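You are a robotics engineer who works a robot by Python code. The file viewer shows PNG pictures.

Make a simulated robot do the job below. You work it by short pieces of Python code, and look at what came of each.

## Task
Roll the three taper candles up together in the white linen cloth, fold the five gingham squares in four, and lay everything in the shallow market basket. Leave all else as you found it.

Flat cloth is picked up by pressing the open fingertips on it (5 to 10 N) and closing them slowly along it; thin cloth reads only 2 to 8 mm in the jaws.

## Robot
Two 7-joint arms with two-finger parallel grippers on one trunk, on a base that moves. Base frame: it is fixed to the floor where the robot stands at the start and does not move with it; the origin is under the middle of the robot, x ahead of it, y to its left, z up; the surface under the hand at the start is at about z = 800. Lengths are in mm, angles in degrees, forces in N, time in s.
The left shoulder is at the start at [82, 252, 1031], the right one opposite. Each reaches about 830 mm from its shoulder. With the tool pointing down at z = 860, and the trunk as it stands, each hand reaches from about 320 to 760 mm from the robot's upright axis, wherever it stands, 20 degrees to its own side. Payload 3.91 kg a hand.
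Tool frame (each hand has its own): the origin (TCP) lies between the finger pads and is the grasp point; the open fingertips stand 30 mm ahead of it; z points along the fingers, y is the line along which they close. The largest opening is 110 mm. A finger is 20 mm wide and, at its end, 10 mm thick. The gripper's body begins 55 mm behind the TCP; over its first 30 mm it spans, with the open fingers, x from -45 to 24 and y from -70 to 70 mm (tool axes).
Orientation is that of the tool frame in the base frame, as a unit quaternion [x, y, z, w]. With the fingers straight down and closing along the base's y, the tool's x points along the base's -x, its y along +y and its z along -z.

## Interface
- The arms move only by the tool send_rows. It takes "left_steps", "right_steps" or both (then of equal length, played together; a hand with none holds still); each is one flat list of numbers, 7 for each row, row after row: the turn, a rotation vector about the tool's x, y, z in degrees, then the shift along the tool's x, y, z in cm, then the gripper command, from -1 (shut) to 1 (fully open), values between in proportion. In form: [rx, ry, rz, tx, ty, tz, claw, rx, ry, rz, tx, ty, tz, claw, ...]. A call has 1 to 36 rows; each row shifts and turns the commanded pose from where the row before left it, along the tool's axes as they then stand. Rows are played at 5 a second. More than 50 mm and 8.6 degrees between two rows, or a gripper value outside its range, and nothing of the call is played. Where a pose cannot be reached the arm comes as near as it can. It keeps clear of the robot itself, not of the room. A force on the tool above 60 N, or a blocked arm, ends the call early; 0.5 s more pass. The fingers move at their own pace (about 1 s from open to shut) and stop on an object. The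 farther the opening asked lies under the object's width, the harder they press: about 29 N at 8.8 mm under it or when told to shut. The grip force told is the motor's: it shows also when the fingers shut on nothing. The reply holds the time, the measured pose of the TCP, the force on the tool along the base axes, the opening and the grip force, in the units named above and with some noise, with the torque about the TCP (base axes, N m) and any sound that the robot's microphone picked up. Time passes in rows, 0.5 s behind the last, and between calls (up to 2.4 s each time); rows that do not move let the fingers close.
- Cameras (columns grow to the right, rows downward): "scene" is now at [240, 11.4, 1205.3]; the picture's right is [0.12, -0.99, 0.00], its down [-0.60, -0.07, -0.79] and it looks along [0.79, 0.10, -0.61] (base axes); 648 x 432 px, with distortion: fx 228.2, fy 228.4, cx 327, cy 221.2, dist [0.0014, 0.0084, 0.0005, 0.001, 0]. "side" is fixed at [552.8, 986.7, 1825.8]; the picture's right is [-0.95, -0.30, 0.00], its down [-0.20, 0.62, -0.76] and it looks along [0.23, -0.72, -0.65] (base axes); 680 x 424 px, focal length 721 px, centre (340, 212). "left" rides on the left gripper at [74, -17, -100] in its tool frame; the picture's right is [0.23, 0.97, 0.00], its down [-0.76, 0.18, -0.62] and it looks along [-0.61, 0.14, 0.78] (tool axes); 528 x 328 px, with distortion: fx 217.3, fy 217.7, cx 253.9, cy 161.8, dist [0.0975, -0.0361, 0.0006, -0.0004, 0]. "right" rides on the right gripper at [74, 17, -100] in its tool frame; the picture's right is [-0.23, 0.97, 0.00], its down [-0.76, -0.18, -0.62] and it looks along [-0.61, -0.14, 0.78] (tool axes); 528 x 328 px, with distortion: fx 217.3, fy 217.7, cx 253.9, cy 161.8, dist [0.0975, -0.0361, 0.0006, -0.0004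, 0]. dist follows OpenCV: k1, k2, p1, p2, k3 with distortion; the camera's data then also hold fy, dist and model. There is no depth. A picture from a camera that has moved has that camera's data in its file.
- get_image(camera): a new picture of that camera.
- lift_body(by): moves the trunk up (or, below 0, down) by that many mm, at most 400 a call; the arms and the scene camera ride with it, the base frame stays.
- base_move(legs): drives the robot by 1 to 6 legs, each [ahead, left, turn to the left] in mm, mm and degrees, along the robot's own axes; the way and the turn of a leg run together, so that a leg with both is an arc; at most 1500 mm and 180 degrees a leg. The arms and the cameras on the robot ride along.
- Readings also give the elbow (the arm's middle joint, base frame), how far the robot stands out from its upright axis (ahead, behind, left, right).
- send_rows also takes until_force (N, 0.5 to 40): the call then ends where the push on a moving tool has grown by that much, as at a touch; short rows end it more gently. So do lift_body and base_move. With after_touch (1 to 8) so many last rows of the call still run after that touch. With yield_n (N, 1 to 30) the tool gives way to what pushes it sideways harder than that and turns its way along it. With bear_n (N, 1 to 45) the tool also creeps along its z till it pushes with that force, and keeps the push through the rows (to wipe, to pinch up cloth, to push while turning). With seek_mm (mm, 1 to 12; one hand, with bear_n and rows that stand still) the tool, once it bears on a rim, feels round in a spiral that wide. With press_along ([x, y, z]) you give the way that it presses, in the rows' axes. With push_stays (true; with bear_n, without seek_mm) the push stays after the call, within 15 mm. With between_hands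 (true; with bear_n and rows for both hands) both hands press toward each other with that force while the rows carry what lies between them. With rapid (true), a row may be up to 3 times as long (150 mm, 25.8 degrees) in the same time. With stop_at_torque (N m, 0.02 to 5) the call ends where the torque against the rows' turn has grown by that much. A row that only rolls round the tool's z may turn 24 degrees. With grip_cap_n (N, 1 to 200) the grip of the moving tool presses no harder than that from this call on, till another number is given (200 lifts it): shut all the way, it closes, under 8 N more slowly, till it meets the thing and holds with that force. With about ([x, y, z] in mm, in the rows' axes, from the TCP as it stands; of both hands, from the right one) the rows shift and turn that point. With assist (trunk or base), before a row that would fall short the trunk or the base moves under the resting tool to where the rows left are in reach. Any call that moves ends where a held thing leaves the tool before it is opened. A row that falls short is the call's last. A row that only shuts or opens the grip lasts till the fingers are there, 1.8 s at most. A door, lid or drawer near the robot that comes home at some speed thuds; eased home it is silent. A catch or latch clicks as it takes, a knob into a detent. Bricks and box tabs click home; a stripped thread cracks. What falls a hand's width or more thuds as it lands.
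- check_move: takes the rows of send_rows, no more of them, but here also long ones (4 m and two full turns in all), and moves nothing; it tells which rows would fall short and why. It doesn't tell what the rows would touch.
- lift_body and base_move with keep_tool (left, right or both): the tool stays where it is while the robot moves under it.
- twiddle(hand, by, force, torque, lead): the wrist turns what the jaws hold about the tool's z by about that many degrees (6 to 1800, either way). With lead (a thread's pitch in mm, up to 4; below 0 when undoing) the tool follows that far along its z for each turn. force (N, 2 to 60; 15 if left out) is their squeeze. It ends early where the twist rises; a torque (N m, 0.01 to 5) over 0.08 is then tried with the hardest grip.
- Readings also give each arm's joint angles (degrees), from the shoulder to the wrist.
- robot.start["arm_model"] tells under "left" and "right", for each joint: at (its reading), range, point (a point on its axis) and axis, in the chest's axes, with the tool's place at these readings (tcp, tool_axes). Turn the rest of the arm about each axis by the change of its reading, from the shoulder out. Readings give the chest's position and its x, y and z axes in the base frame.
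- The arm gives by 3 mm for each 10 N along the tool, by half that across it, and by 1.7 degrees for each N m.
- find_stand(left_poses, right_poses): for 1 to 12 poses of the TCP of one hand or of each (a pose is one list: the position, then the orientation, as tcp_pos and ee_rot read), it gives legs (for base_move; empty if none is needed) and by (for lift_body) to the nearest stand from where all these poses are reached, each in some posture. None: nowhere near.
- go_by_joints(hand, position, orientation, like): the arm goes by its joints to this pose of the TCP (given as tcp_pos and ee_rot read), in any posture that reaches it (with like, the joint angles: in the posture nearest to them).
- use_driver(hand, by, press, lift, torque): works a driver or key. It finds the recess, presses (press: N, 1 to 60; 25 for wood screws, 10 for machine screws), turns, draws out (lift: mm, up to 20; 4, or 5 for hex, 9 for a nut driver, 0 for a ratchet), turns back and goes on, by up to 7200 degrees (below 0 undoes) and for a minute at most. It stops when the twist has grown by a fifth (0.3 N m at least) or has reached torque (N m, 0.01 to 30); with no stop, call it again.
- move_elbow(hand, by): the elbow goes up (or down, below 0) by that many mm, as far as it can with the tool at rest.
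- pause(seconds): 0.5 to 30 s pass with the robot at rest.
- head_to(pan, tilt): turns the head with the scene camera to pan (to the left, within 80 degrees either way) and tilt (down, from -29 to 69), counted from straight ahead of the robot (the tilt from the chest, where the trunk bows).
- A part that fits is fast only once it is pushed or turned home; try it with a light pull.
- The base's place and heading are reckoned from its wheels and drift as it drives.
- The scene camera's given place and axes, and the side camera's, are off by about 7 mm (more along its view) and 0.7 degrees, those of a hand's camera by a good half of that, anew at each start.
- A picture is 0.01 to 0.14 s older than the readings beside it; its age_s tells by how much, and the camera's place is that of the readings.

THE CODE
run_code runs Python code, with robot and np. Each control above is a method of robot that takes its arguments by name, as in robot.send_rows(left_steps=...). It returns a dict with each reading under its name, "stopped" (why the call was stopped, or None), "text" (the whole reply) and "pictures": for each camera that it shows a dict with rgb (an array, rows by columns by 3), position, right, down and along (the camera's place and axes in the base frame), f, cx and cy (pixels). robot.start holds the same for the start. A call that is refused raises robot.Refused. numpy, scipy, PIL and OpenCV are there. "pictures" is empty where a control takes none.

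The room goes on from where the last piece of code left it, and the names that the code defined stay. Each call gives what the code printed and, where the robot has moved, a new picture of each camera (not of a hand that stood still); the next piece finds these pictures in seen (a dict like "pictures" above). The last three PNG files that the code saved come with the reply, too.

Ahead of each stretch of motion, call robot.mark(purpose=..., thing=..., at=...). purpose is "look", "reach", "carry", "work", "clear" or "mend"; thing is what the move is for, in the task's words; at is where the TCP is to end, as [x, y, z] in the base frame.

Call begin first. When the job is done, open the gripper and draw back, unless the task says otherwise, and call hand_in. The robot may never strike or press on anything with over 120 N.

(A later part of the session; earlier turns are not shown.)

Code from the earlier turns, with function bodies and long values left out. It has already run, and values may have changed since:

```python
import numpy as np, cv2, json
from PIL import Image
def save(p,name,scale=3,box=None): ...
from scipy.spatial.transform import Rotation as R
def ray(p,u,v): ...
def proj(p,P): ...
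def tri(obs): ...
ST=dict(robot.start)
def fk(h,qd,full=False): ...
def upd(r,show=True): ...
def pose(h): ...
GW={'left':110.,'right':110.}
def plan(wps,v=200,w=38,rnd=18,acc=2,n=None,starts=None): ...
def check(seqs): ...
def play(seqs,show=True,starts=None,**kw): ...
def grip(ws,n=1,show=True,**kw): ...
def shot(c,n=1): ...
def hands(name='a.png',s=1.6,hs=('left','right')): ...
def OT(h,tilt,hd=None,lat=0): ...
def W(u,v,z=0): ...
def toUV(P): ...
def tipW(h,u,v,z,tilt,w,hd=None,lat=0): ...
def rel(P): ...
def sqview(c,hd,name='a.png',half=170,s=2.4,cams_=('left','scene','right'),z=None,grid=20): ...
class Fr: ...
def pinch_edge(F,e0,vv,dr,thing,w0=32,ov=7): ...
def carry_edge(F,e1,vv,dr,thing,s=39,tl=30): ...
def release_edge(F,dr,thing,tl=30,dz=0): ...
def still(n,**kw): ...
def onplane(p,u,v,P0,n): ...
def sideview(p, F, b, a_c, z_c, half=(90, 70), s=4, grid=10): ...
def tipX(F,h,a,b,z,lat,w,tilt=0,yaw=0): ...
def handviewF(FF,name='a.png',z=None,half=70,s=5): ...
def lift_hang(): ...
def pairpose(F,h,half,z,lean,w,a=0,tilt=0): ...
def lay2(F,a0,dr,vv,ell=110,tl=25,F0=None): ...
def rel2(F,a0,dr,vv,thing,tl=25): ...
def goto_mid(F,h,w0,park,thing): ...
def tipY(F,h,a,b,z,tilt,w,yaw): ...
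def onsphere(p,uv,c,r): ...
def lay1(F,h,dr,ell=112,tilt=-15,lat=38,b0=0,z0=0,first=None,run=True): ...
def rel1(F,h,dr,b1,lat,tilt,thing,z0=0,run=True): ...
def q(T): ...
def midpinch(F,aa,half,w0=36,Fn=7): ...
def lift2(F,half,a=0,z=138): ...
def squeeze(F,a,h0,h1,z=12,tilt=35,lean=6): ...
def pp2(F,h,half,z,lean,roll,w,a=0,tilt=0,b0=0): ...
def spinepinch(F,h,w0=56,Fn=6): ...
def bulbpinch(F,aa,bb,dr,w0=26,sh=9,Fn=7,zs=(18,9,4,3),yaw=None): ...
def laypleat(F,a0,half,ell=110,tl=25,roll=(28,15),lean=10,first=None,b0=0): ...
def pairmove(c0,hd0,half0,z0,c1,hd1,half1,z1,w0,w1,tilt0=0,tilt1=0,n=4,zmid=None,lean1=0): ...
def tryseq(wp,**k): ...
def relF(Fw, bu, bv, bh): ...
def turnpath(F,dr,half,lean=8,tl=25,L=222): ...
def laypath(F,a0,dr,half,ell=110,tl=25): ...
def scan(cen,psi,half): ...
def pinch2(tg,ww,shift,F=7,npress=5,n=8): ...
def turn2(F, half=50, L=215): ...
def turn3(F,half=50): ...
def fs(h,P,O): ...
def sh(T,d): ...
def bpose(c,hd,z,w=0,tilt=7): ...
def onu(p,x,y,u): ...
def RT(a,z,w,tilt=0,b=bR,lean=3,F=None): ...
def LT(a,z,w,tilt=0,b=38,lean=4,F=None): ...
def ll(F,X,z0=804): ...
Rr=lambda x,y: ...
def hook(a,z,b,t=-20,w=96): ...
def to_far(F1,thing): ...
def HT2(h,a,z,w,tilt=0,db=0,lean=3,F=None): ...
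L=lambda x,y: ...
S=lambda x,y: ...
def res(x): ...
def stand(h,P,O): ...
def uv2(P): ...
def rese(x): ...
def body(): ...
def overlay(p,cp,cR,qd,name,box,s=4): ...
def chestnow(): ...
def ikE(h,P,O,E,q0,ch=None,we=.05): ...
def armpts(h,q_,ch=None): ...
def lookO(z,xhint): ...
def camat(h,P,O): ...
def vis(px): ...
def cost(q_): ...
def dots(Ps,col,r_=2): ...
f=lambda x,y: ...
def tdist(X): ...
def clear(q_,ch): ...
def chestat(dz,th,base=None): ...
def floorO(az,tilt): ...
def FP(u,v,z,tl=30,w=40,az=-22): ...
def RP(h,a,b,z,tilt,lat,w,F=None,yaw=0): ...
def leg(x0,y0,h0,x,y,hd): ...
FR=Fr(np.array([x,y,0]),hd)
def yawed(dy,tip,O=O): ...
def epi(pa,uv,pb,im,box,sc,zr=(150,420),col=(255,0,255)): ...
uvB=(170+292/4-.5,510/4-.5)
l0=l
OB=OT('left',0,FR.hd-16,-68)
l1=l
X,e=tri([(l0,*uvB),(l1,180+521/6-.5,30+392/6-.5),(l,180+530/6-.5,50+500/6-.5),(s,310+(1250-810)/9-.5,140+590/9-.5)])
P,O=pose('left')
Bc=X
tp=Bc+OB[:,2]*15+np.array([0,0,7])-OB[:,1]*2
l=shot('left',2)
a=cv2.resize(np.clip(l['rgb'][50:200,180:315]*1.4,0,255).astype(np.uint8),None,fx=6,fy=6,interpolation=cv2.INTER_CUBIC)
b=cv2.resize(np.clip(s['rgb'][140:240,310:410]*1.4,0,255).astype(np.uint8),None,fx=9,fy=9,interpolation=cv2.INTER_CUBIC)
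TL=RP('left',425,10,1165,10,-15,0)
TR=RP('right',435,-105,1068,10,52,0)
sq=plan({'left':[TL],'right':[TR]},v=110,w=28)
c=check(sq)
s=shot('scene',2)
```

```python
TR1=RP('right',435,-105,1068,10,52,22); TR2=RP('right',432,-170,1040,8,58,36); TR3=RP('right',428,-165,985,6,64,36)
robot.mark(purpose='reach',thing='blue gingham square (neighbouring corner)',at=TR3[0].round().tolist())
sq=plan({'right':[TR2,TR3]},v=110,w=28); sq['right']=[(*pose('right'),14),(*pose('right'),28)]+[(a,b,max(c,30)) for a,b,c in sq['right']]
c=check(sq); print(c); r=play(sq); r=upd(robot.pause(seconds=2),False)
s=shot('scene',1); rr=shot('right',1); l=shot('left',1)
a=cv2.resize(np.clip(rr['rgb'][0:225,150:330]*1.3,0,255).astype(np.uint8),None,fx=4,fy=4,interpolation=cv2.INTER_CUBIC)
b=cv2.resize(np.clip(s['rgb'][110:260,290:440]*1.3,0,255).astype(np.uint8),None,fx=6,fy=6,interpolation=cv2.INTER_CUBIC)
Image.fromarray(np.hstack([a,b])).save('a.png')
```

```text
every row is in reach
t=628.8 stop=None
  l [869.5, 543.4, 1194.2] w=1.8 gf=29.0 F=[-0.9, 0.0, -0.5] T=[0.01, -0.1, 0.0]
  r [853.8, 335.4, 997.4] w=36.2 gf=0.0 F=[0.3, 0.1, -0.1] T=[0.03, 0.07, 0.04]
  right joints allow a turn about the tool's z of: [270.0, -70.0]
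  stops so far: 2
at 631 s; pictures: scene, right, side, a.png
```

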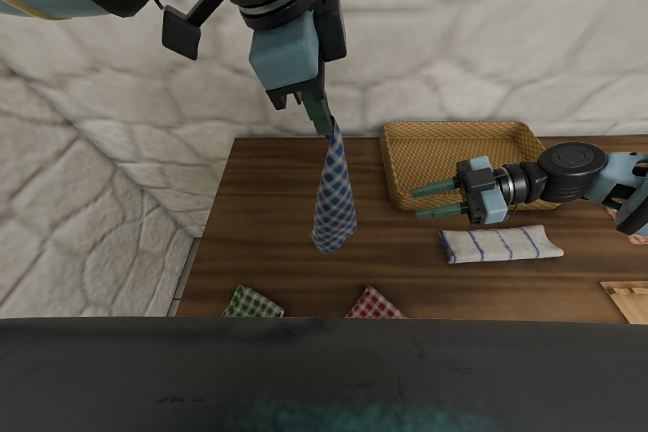

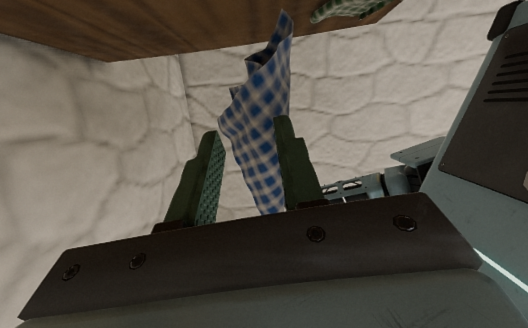

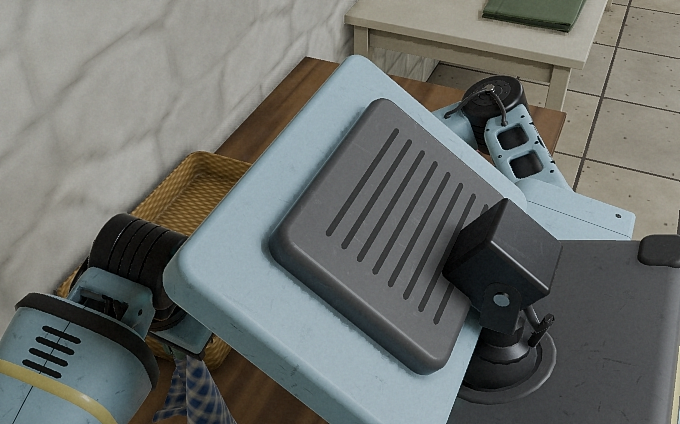

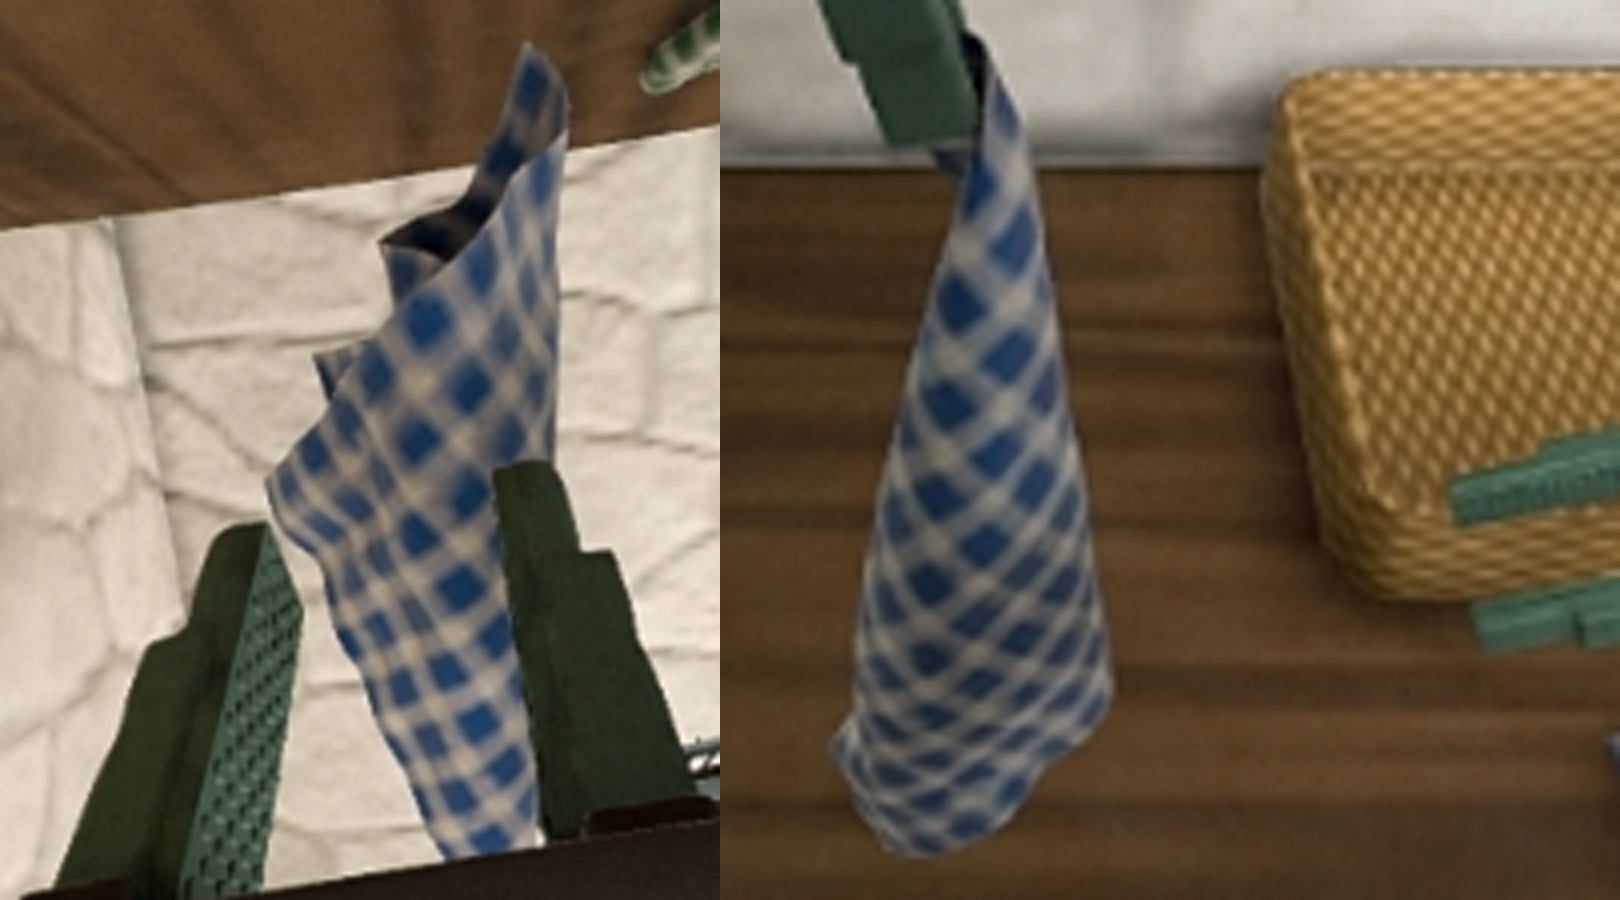

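```python
rr=shot('right',1); l=shot('left',1); sd=shot('side',1)
a=cv2.resize(np.clip(rr['rgb'][0:150,180:310]*1.3,0,255).astype(np.uint8),None,fx=5,fy=5,interpolation=cv2.INTER_CUBIC)
b=cv2.resize(np.clip(l['rgb'][0:150,190:320]*1.3,0,255).astype(np.uint8),None,fx=5,fy=5,interpolation=cv2.INTER_CUBIC)
c=cv2.resize(np.clip(sd['rgb'][274:424,130:250]*1.3,0,255).astype(np.uint8),None,fx=5,fy=5,interpolation=cv2.INTER_CUBIC)
uvA=(150+268/4-.5,480/4-.5)
epi(rr,uvA,l,b,np.array([190,0,0,0]),5,(200,360)); epi(rr,uvA,sd,c,np.array([130,274,0,0]),5,(200,360))
Image.fromarray(np.hstack([a,b,c])).save('a.png')
o,d=ray(rr,*uvA); print([(t,ll(FR,o+d*t,0).tolist()) for t in (200,250,300,350)])
```

```text
[(200, [460.8, -116.2, 971.8]), (250, [474.0, -68.0, 972.3]), (300, [487.2, -19.7, 972.8]), (350, [500.4, 28.5, 973.2])]
at 632 s; pictures: a.png
```

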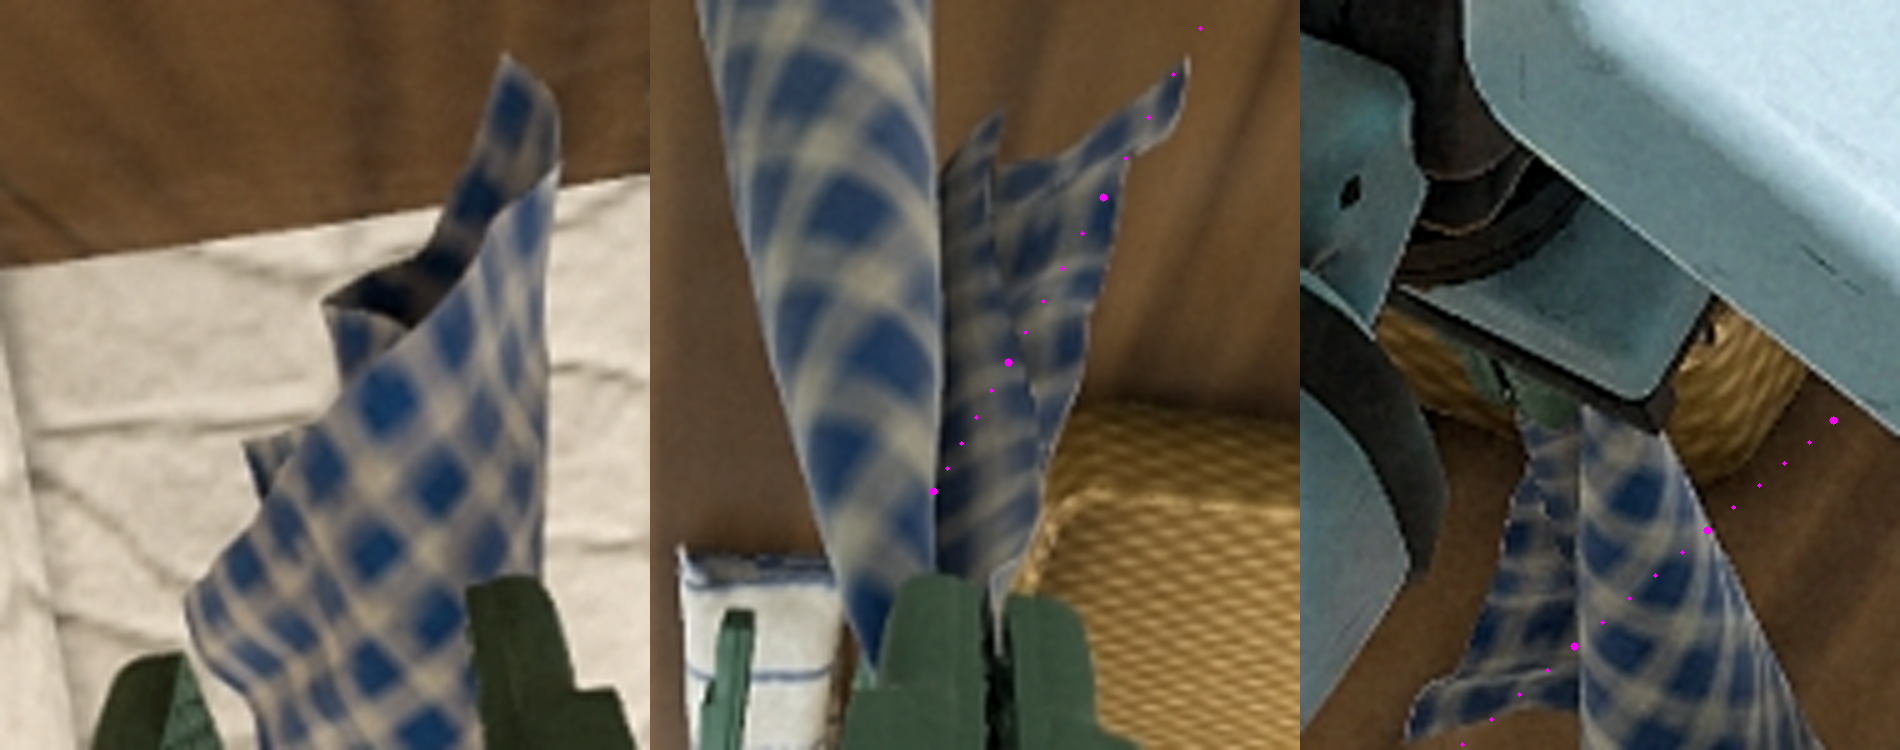

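```python
P,O=pose('left'); OL0=O.copy()
TL=yawed(-108,FR.P(430,25,1170),O)
OA=OT('right',0,FR.hd+22,66)
TR=(FR.P(455,-135,1000)-OA[:,2]*30,OA,32)
sq=plan({'left':[TL],'right':[TR]},v=110,w=30,rnd=50); c=check(sq); print(len(sq['left']),c)
if 'every row' in c:
    robot.mark(purpose='reach',thing='blue gingham square (neighbouring corner)',at=TR[0].round().tolist())
    r=play(sq); r=upd(robot.pause(seconds=1.5),False)
    s=shot('scene',1); rr=shot('right',1); l=shot('left',1)
    a=cv2.resize(np.clip(rr['rgb'][0:180,180:320]*1.3,0,255).astype(np.uint8),None,fx=5,fy=5,interpolation=cv2.INTER_CUBIC)
    b=cv2.resize(np.clip(s['rgb'][110:260,290:420]*1.3,0,255).astype(np.uint8),None,fx=6,fy=6,interpolation=cv2.INTER_CUBIC)
    Image.fromarray(np.hstack([a,b])).save('a.png')
```

```text
20 every row is in reach
t=636.6 stop=None
  l [889.8, 551.5, 1198.7] w=1.8 gf=29.2 F=[-0.7, 0.0, -0.3] T=[0.01, -0.08, 0.02]
  r [894.9, 361.3, 1013.4] w=33.3 gf=0.1 F=[0.5, 0.2, -0.1] T=[0.01, 0.09, 0.07]
  left joints allow a turn about the tool's z of: [50.0, -320.0]
  right joints allow a turn about the tool's z of: [270.0, -70.0]
  stops so far: 2
at 638 s; pictures: scene, right, left, side, a.png
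```

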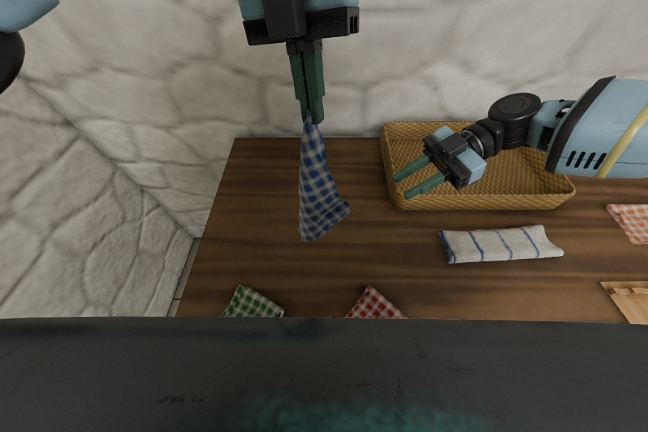

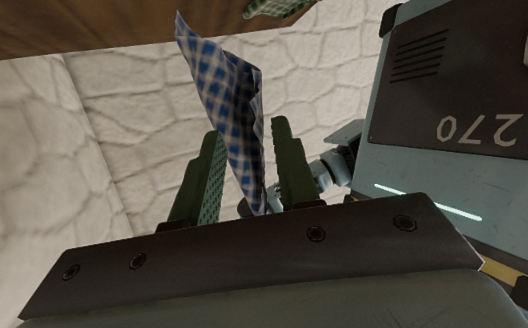

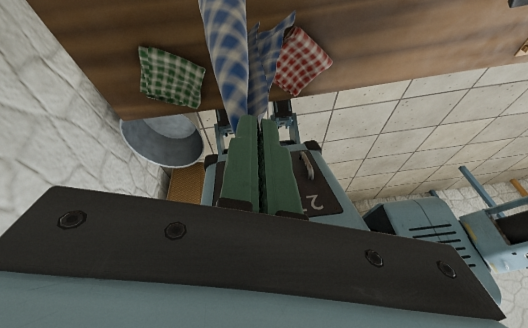

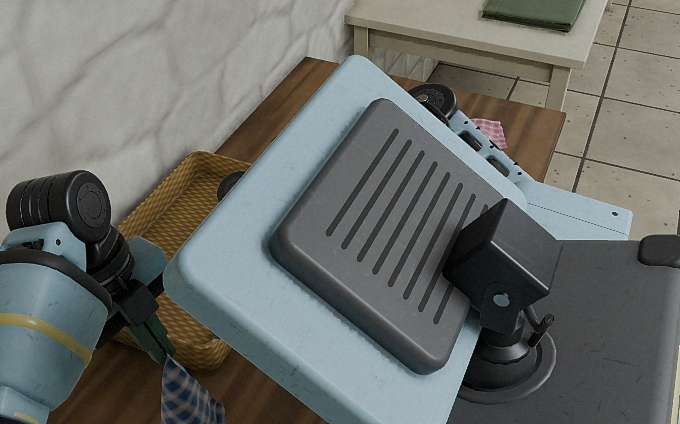

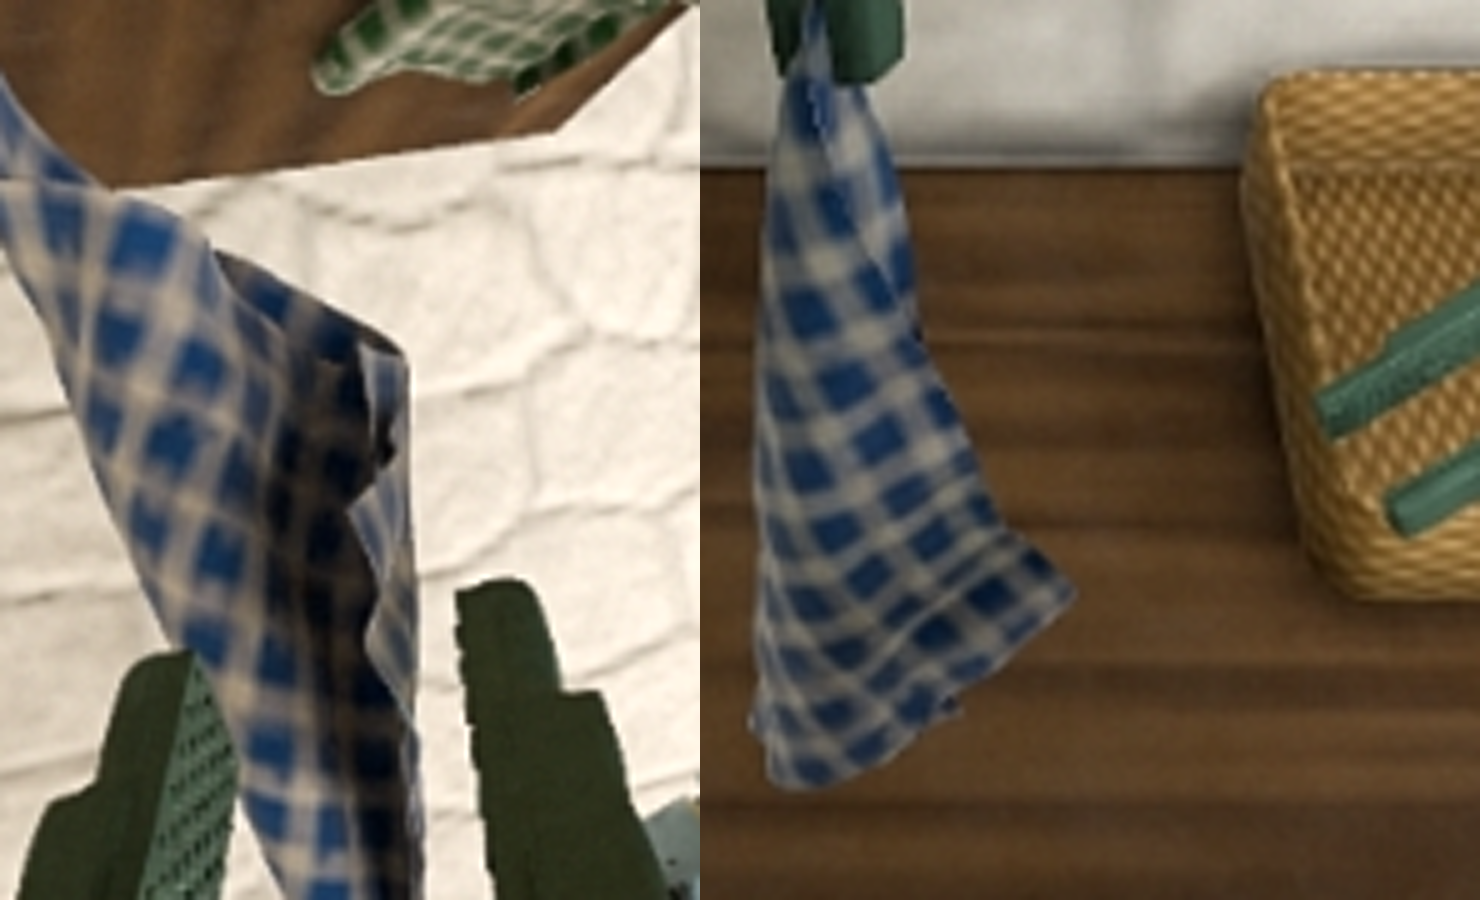

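```python
X,e=tri([(rr,180+348/5-.5,512/5-.5),(s,290+375/6-.5,110+597/6-.5)]); print(ll(FR,X,0),e, proj(l,X))
r=upd(robot.pause(seconds=1.5),False)
s=shot('scene',1); rr=shot('right',1); l=shot('left',1)
a=cv2.resize(np.clip(rr['rgb'][40:160,210:300]*1.3,0,255).astype(np.uint8),None,fx=6,fy=6,interpolation=cv2.INTER_CUBIC)
b=cv2.resize(np.clip(s['rgb'][140:260,290:380]*1.3,0,255).astype(np.uint8),None,fx=6,fy=6,interpolation=cv2.INTER_CUBIC)
c=cv2.resize(np.clip(l['rgb'][0:120,230:320]*1.3,0,255).astype(np.uint8),None,fx=6,fy=6,interpolation=cv2.INTER_CUBIC)
Image.fromarray(np.hstack([a,b,c])).save('a.png')
```

```text
[424.1 -46.7 977.4] [1.4406010763081079, 1.440601076308053] [[298.23373574  -3.6984011 ]]
at 640 s; pictures: scene, side, a.png
```

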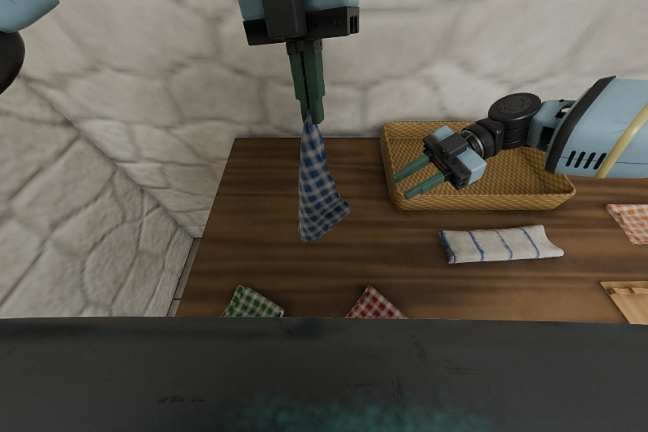

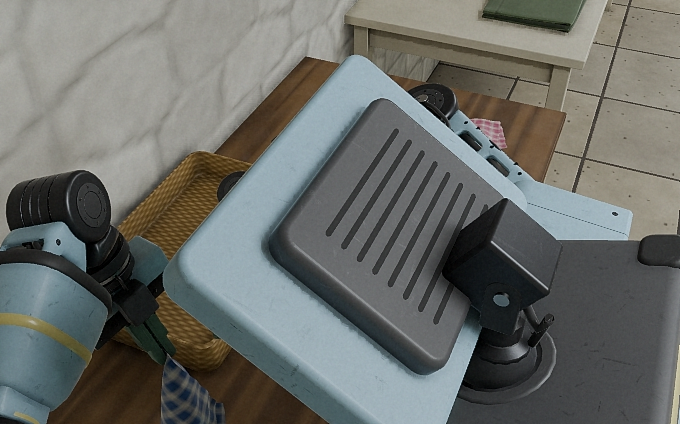

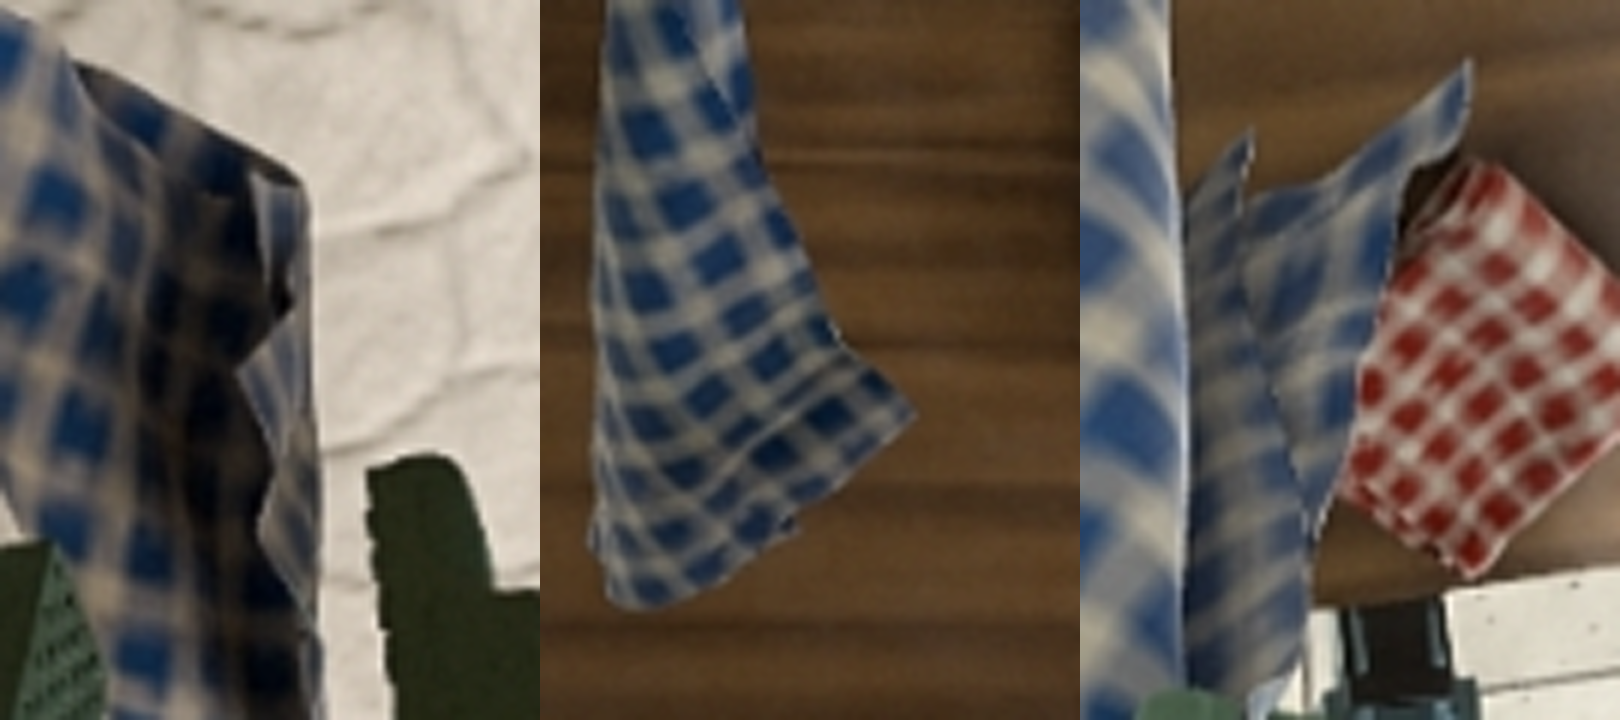

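```python
uvA=(210+238/6-.5,40+370/6-.5); r0=rr
X,e=tri([(rr,*uvA),(s,290+(917-540)/6-.5,140+413/6-.5),(l,230+(1470-1080)/6-.5,60/6-.5)]); print(ll(FR,X,0),e)
X2,e=tri([(rr,*uvA),(s,290+(917-540)/6-.5,140+413/6-.5)]); print(ll(FR,X2,0),e)
Ac=X2
OA=OT('right',0,FR.hd+26,66)
tp=Ac+OA[:,2]*12+np.array([0,0,6])+OA[:,1]*2
pre=Ac-OA[:,2]*30+np.array([0,0,6])+OA[:,1]*2
sq=plan({'right':[(pre-OA[:,2]*30,OA,28),(tp-OA[:,2]*30,OA,26)]},v=[100,60],w=30); print(check(sq)); r=play(sq)
rr=shot('right',2); s=shot('scene',2)
a=cv2.resize(np.clip(rr['rgb'][60:200,190:310]*1.3,0,255).astype(np.uint8),None,fx=6,fy=6,interpolation=cv2.INTER_CUBIC)
b=cv2.resize(np.clip(s['rgb'][150:255,290:400]*1.3,0,255).astype(np.uint8),None,fx=8,fy=8,interpolation=cv2.INTER_CUBIC)
epi(r0,uvA,rr,a,np.array([190,60,0,0]),6,(200,300))
Image.fromarray(np.hstack([a,b])).save('a.png')
o,d=ray(r0,*uvA); P,O=pose('right'); print([(t,(O.T@(o+d*t-P)).round().tolist()) for t in (200,220,240,250,260)])
```

```text
[419.7 -44.2 980.5] [5.173456405497484, 5.0740156078536955, 6.206969444781313]
[424.9 -47.7 977.2] [2.303774396520471, 2.303774396520315]
right hand would fall short: row 3, 7 (row 3: joint 1, 5 at its end (1 is at the shoulder); short by 9.0 mm and 1.0 degrees; another posture of the arm reaches the last pose; with assist the robot looks for a place from which the rows are in reach)
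t=640.7 stop=None
  l [889.6, 552.0, 1198.9] w=1.8 gf=28.9 F=[-0.9, -0.1, -0.4] T=[0.02, -0.1, 0.02]
  r [889.5, 393.6, 1011.6] w=30.2 gf=0.1 F=[0.2, 0.4, 0.0] T=[-0.01, 0.07, 0.06]
  right hand out of reach, approached as far as the arm can: row 3 (row 3: joint 1, 5 at its end (1 is at the shoulder); short by 9.0 mm and 1.0 degrees)
  right joints allow a turn about the tool's z of: [270.0, -70.0]
  stops so far: 2
[(200, [11.0, 2.0, 59.0]), (220, [3.0, -1.0, 78.0]), (240, [-4.0, -3.0, 96.0]), (250, [-8.0, -5.0, 105.0]), (260, [-11.0, -6.0, 114.0])]
at 641 s; pictures: scene, right, side, a.png
```

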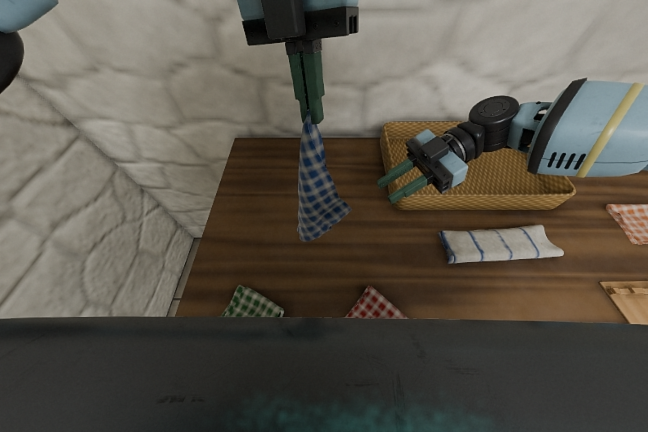

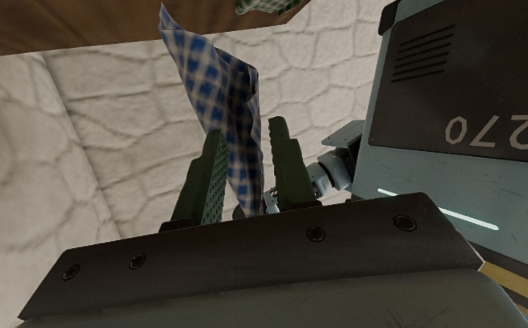

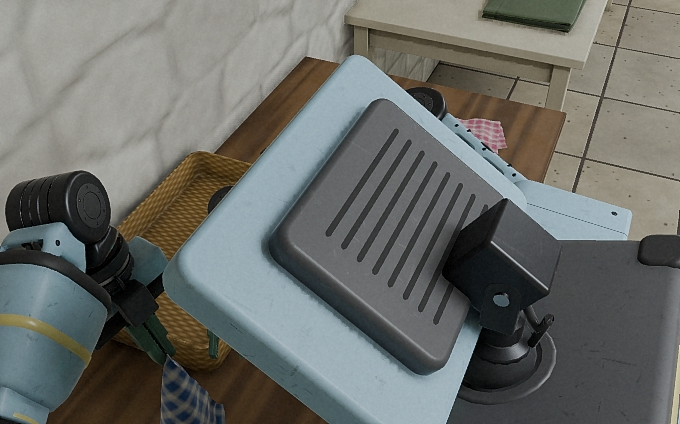

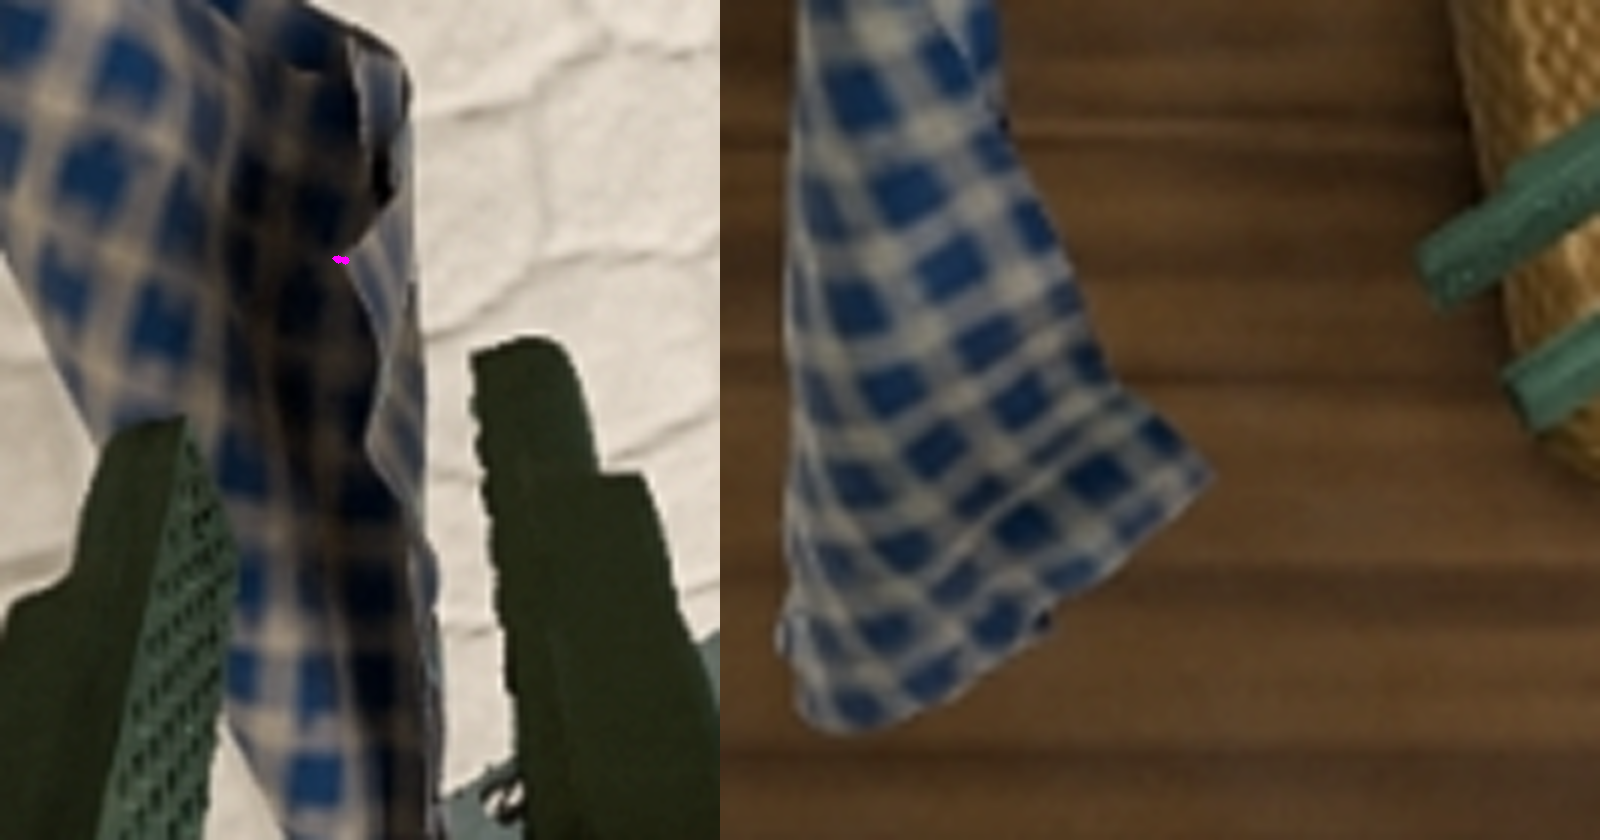

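```python
qa=np.array(ST['right_joint angles'],float); print(qa, ST['left_joint angles'])
ch=chestnow(); cp,cR=ch
pre=Ac-OA[:,2]*38+np.array([0,0,7])+OA[:,1]*2; Pp=pre-OA[:,2]*30
for q0_,E in [((76,60,-63,110,91,-50,-40),(200,-500,1060)),((100,55,-110,100,140,-50,-80),(250,-500,1150))]:
    qb,e=ikE('right',Pp,OA,FR.P(*E),np.array(q0_,float),ch,we=.1); print(qb.round(),round(e,1))
    for t in np.linspace(0,1,7):
        p_,o_,ax,pts=fk('right',qa*(1-t)+qb*t,True)
        print('   ',[ll(FR,cp+cR@x,0).round().tolist() for x in(pts[3],p_+o_[:,2]*30,p_+o_@np.array([74,17,-100]))])
    if q0_[0]==76: qlike=qb
```

```text
[ -66.5  135.1   67.2   90.8  164.4  -63.5 -101.7] [126.8, 15.3, -81.0, 81.3, 122.7, -105.8, -124.8]
[ 78.  40. -61.  91. 130. -78. -76.] 1.1
    [[300.0, -469.0, 1197.0], [444.0, -104.0, 999.0], [489.0, -248.0, 985.0]]
    [[216.0, -533.0, 1259.0], [476.0, -278.0, 1024.0], [478.0, -427.0, 1048.0]]
    [[122.0, -573.0, 1248.0], [450.0, -404.0, 1033.0], [411.0, -546.0, 1060.0]]
    [[70.0, -585.0, 1176.0], [421.0, -433.0, 997.0], [363.0, -571.0, 1005.0]]
    [[91.0, -566.0, 1089.0], [429.0, -359.0, 959.0], [381.0, -501.0, 941.0]]
    [[176.0, -519.0, 1040.0], [449.0, -221.0, 964.0], [442.0, -368.0, 932.0]]
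    [[282.0, -449.0, 1063.0], [438.0, -80.0, 1000.0], [487.0, -222.0, 985.0]]
[ 98.  44. -90.  91. 148. -67. -89.] 0.7
    [[300.0, -469.0, 1197.0], [444.0, -104.0, 999.0], [489.0, -248.0, 985.0]]
    [[214.0, -532.0, 1268.0], [480.0, -283.0, 1026.0], [478.0, -432.0, 1049.0]]
    [[118.0, -572.0, 1257.0], [456.0, -409.0, 1035.0], [408.0, -551.0, 1055.0]]
    [[73.0, -585.0, 1184.0], [433.0, -426.0, 998.0], [367.0, -561.0, 992.0]]
    [[108.0, -568.0, 1105.0], [447.0, -335.0, 968.0], [396.0, -472.0, 933.0]]
    [[202.0, -526.0, 1081.0], [459.0, -193.0, 980.0], [453.0, -336.0, 935.0]]
    [[299.0, -464.0, 1139.0], [438.0, -80.0, 1000.0], [488.0, -221.0, 985.0]]
at 641 s; pictures: none, as the robot has not moved
```

```python
robot.mark(purpose='reach',thing='blue gingham square (neighbouring corner)',at=Pp.round().tolist())
try:
    r=upd(robot.go_by_joints(hand='right',position=Pp.tolist(),orientation=R.from_matrix(OA).as_quat().tolist(),like=qlike.round(1).tolist()))
    print(ST['right_joint angles'],ll(FR,np.array(ST['right_elbow']),0))
except Exception as e: print('refused',e)
```

```text
t=646.8 stop=None
  l [889.7, 552.0, 1198.8] w=1.8 gf=28.8 F=[-0.6, -0.3, -0.5] T=[0.04, -0.06, 0.01]
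  r [887.5, 418.8, 1012.0] w=30.2 gf=0.0 F=[0.7, 0.0, -0.1] T=[0.02, 0.09, 0.1]
  stops so far: 2
[76.1, 39.1, -56.8, 91.0, 127.2, -79.8, -74.7] [ 281.1 -443.7 1052.9]
at 647 s; pictures: scene, right, side
```

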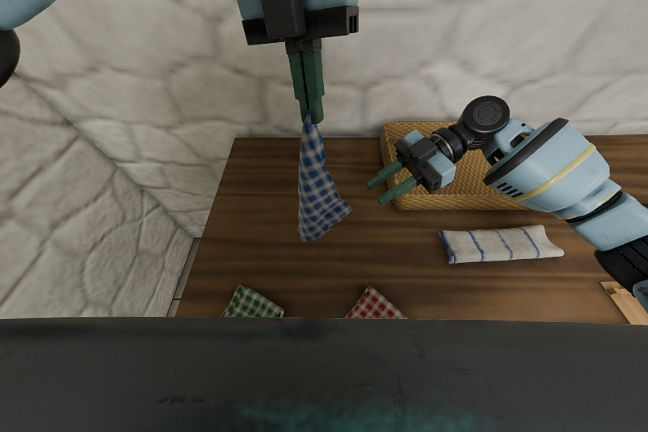

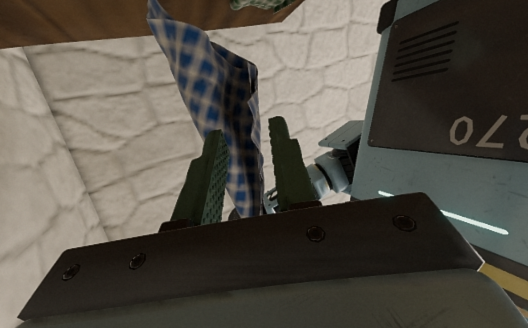

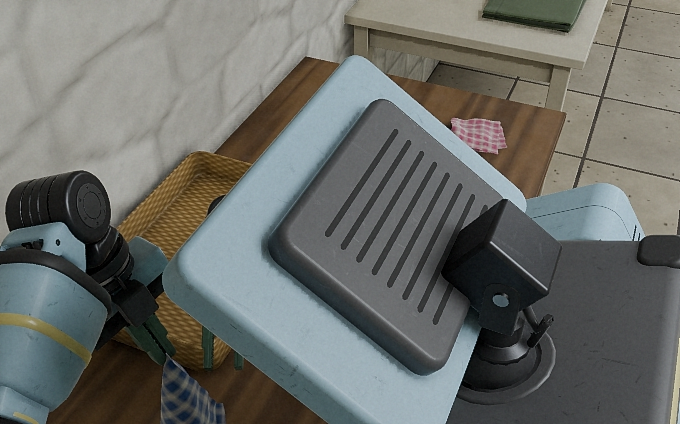

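```python
GW['right']=30
rr=shot('right',3); s=shot('scene',3)
a=cv2.resize(np.clip(rr['rgb'][60:200,190:310]*1.3,0,255).astype(np.uint8),None,fx=6,fy=6,interpolation=cv2.INTER_CUBIC)
b=cv2.resize(np.clip(s['rgb'][150:255,290:400]*1.3,0,255).astype(np.uint8),None,fx=8,fy=8,interpolation=cv2.INTER_CUBIC)
P,O=pose('right')
for sy in(-1,1):
    for sx in(-1,1):
        q_=(proj(s,P+O@np.array([sx*10,sy*15,30]))[0]+.5-[290,150])*8; cv2.circle(b,(int(q_[0]),int(q_[1])),3,(255,255,0),-1)
        q_=(proj(rr,P+O@np.array([sx*10,sy*15,30]))[0]+.5-[190,60])*6; cv2.circle(a,(int(q_[0]),int(q_[1])),3,(255,255,0),-1)
Image.fromarray(np.hstack([a,b])).save('a.png')
```

```text
at 647 s; pictures: a.png
```

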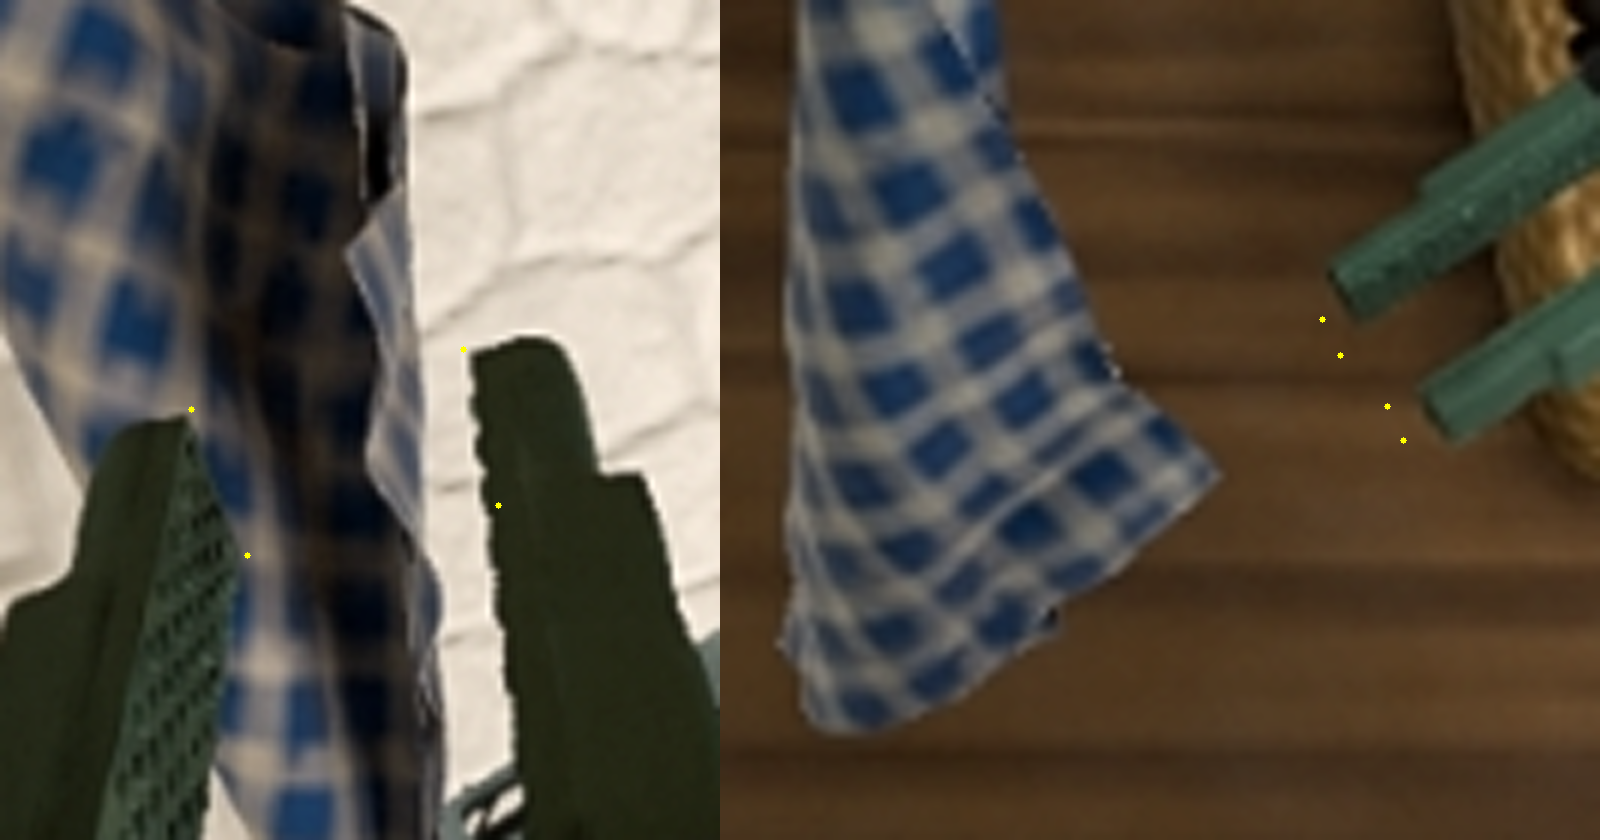

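```python
uvA=(190+346/6-.5,60+253/6-.5); r0=rr
X,e=tri([(rr,*uvA),(s,290+(1222-720-32)/8-.5,150+(473+24)/8-.5)]); print(ll(FR,X,0),e,(O.T@(X-P)).round(1))
Ac=X
tp=Ac+OA[:,2]*14+np.array([0,0,7])+OA[:,1]*2
sq=plan({'right':[(tp-OA[:,2]*30,OA,24)]},v=60,w=30); c=check(sq); print(c)
if 'every row' in c: r=play(sq)
rr=shot('right',2); s=shot('scene',2)
a=cv2.resize(np.clip(rr['rgb'][60:200,190:310]*1.3,0,255).astype(np.uint8),None,fx=6,fy=6,interpolation=cv2.INTER_CUBIC)
b=cv2.resize(np.clip(s['rgb'][150:255,290:400]*1.3,0,255).astype(np.uint8),None,fx=8,fy=8,interpolation=cv2.INTER_CUBIC)
epi(r0,uvA,rr,a,np.array([190,60,0,0]),6,(150,230))
Image.fromarray(np.hstack([a,b])).save('a.png')
o,d=ray(r0,*uvA); P,O=pose('right'); print([(t,(O.T@(o+d*t-P)).round().tolist()) for t in (170,180,190,200,210)])
```

```text
[419.4 -38.6 977. ] [0.12732828291954243, 0.127328282919502] [ 2.1 -0.8 81.1]
every row is in reach
t=648.7 stop=None
  l [889.7, 552.0, 1198.8] w=1.8 gf=28.7 F=[-0.7, -0.1, -0.4] T=[0.02, -0.07, 0.01]
  r [866.6, 474.0, 990.7] w=24.2 gf=0.1 F=[0.6, 0.1, 0.0] T=[0.01, 0.08, 0.08]
  right joints allow a turn about the tool's z of: [270.0, -110.0]
  stops so far: 2
[(170, [15.0, 1.0, -1.0]), (180, [11.0, -1.0, 8.0]), (190, [7.0, -2.0, 17.0]), (200, [3.0, -3.0, 27.0]), (210, [-0.0, -4.0, 36.0])]
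at 649 s; pictures: scene, right, side, a.png
```

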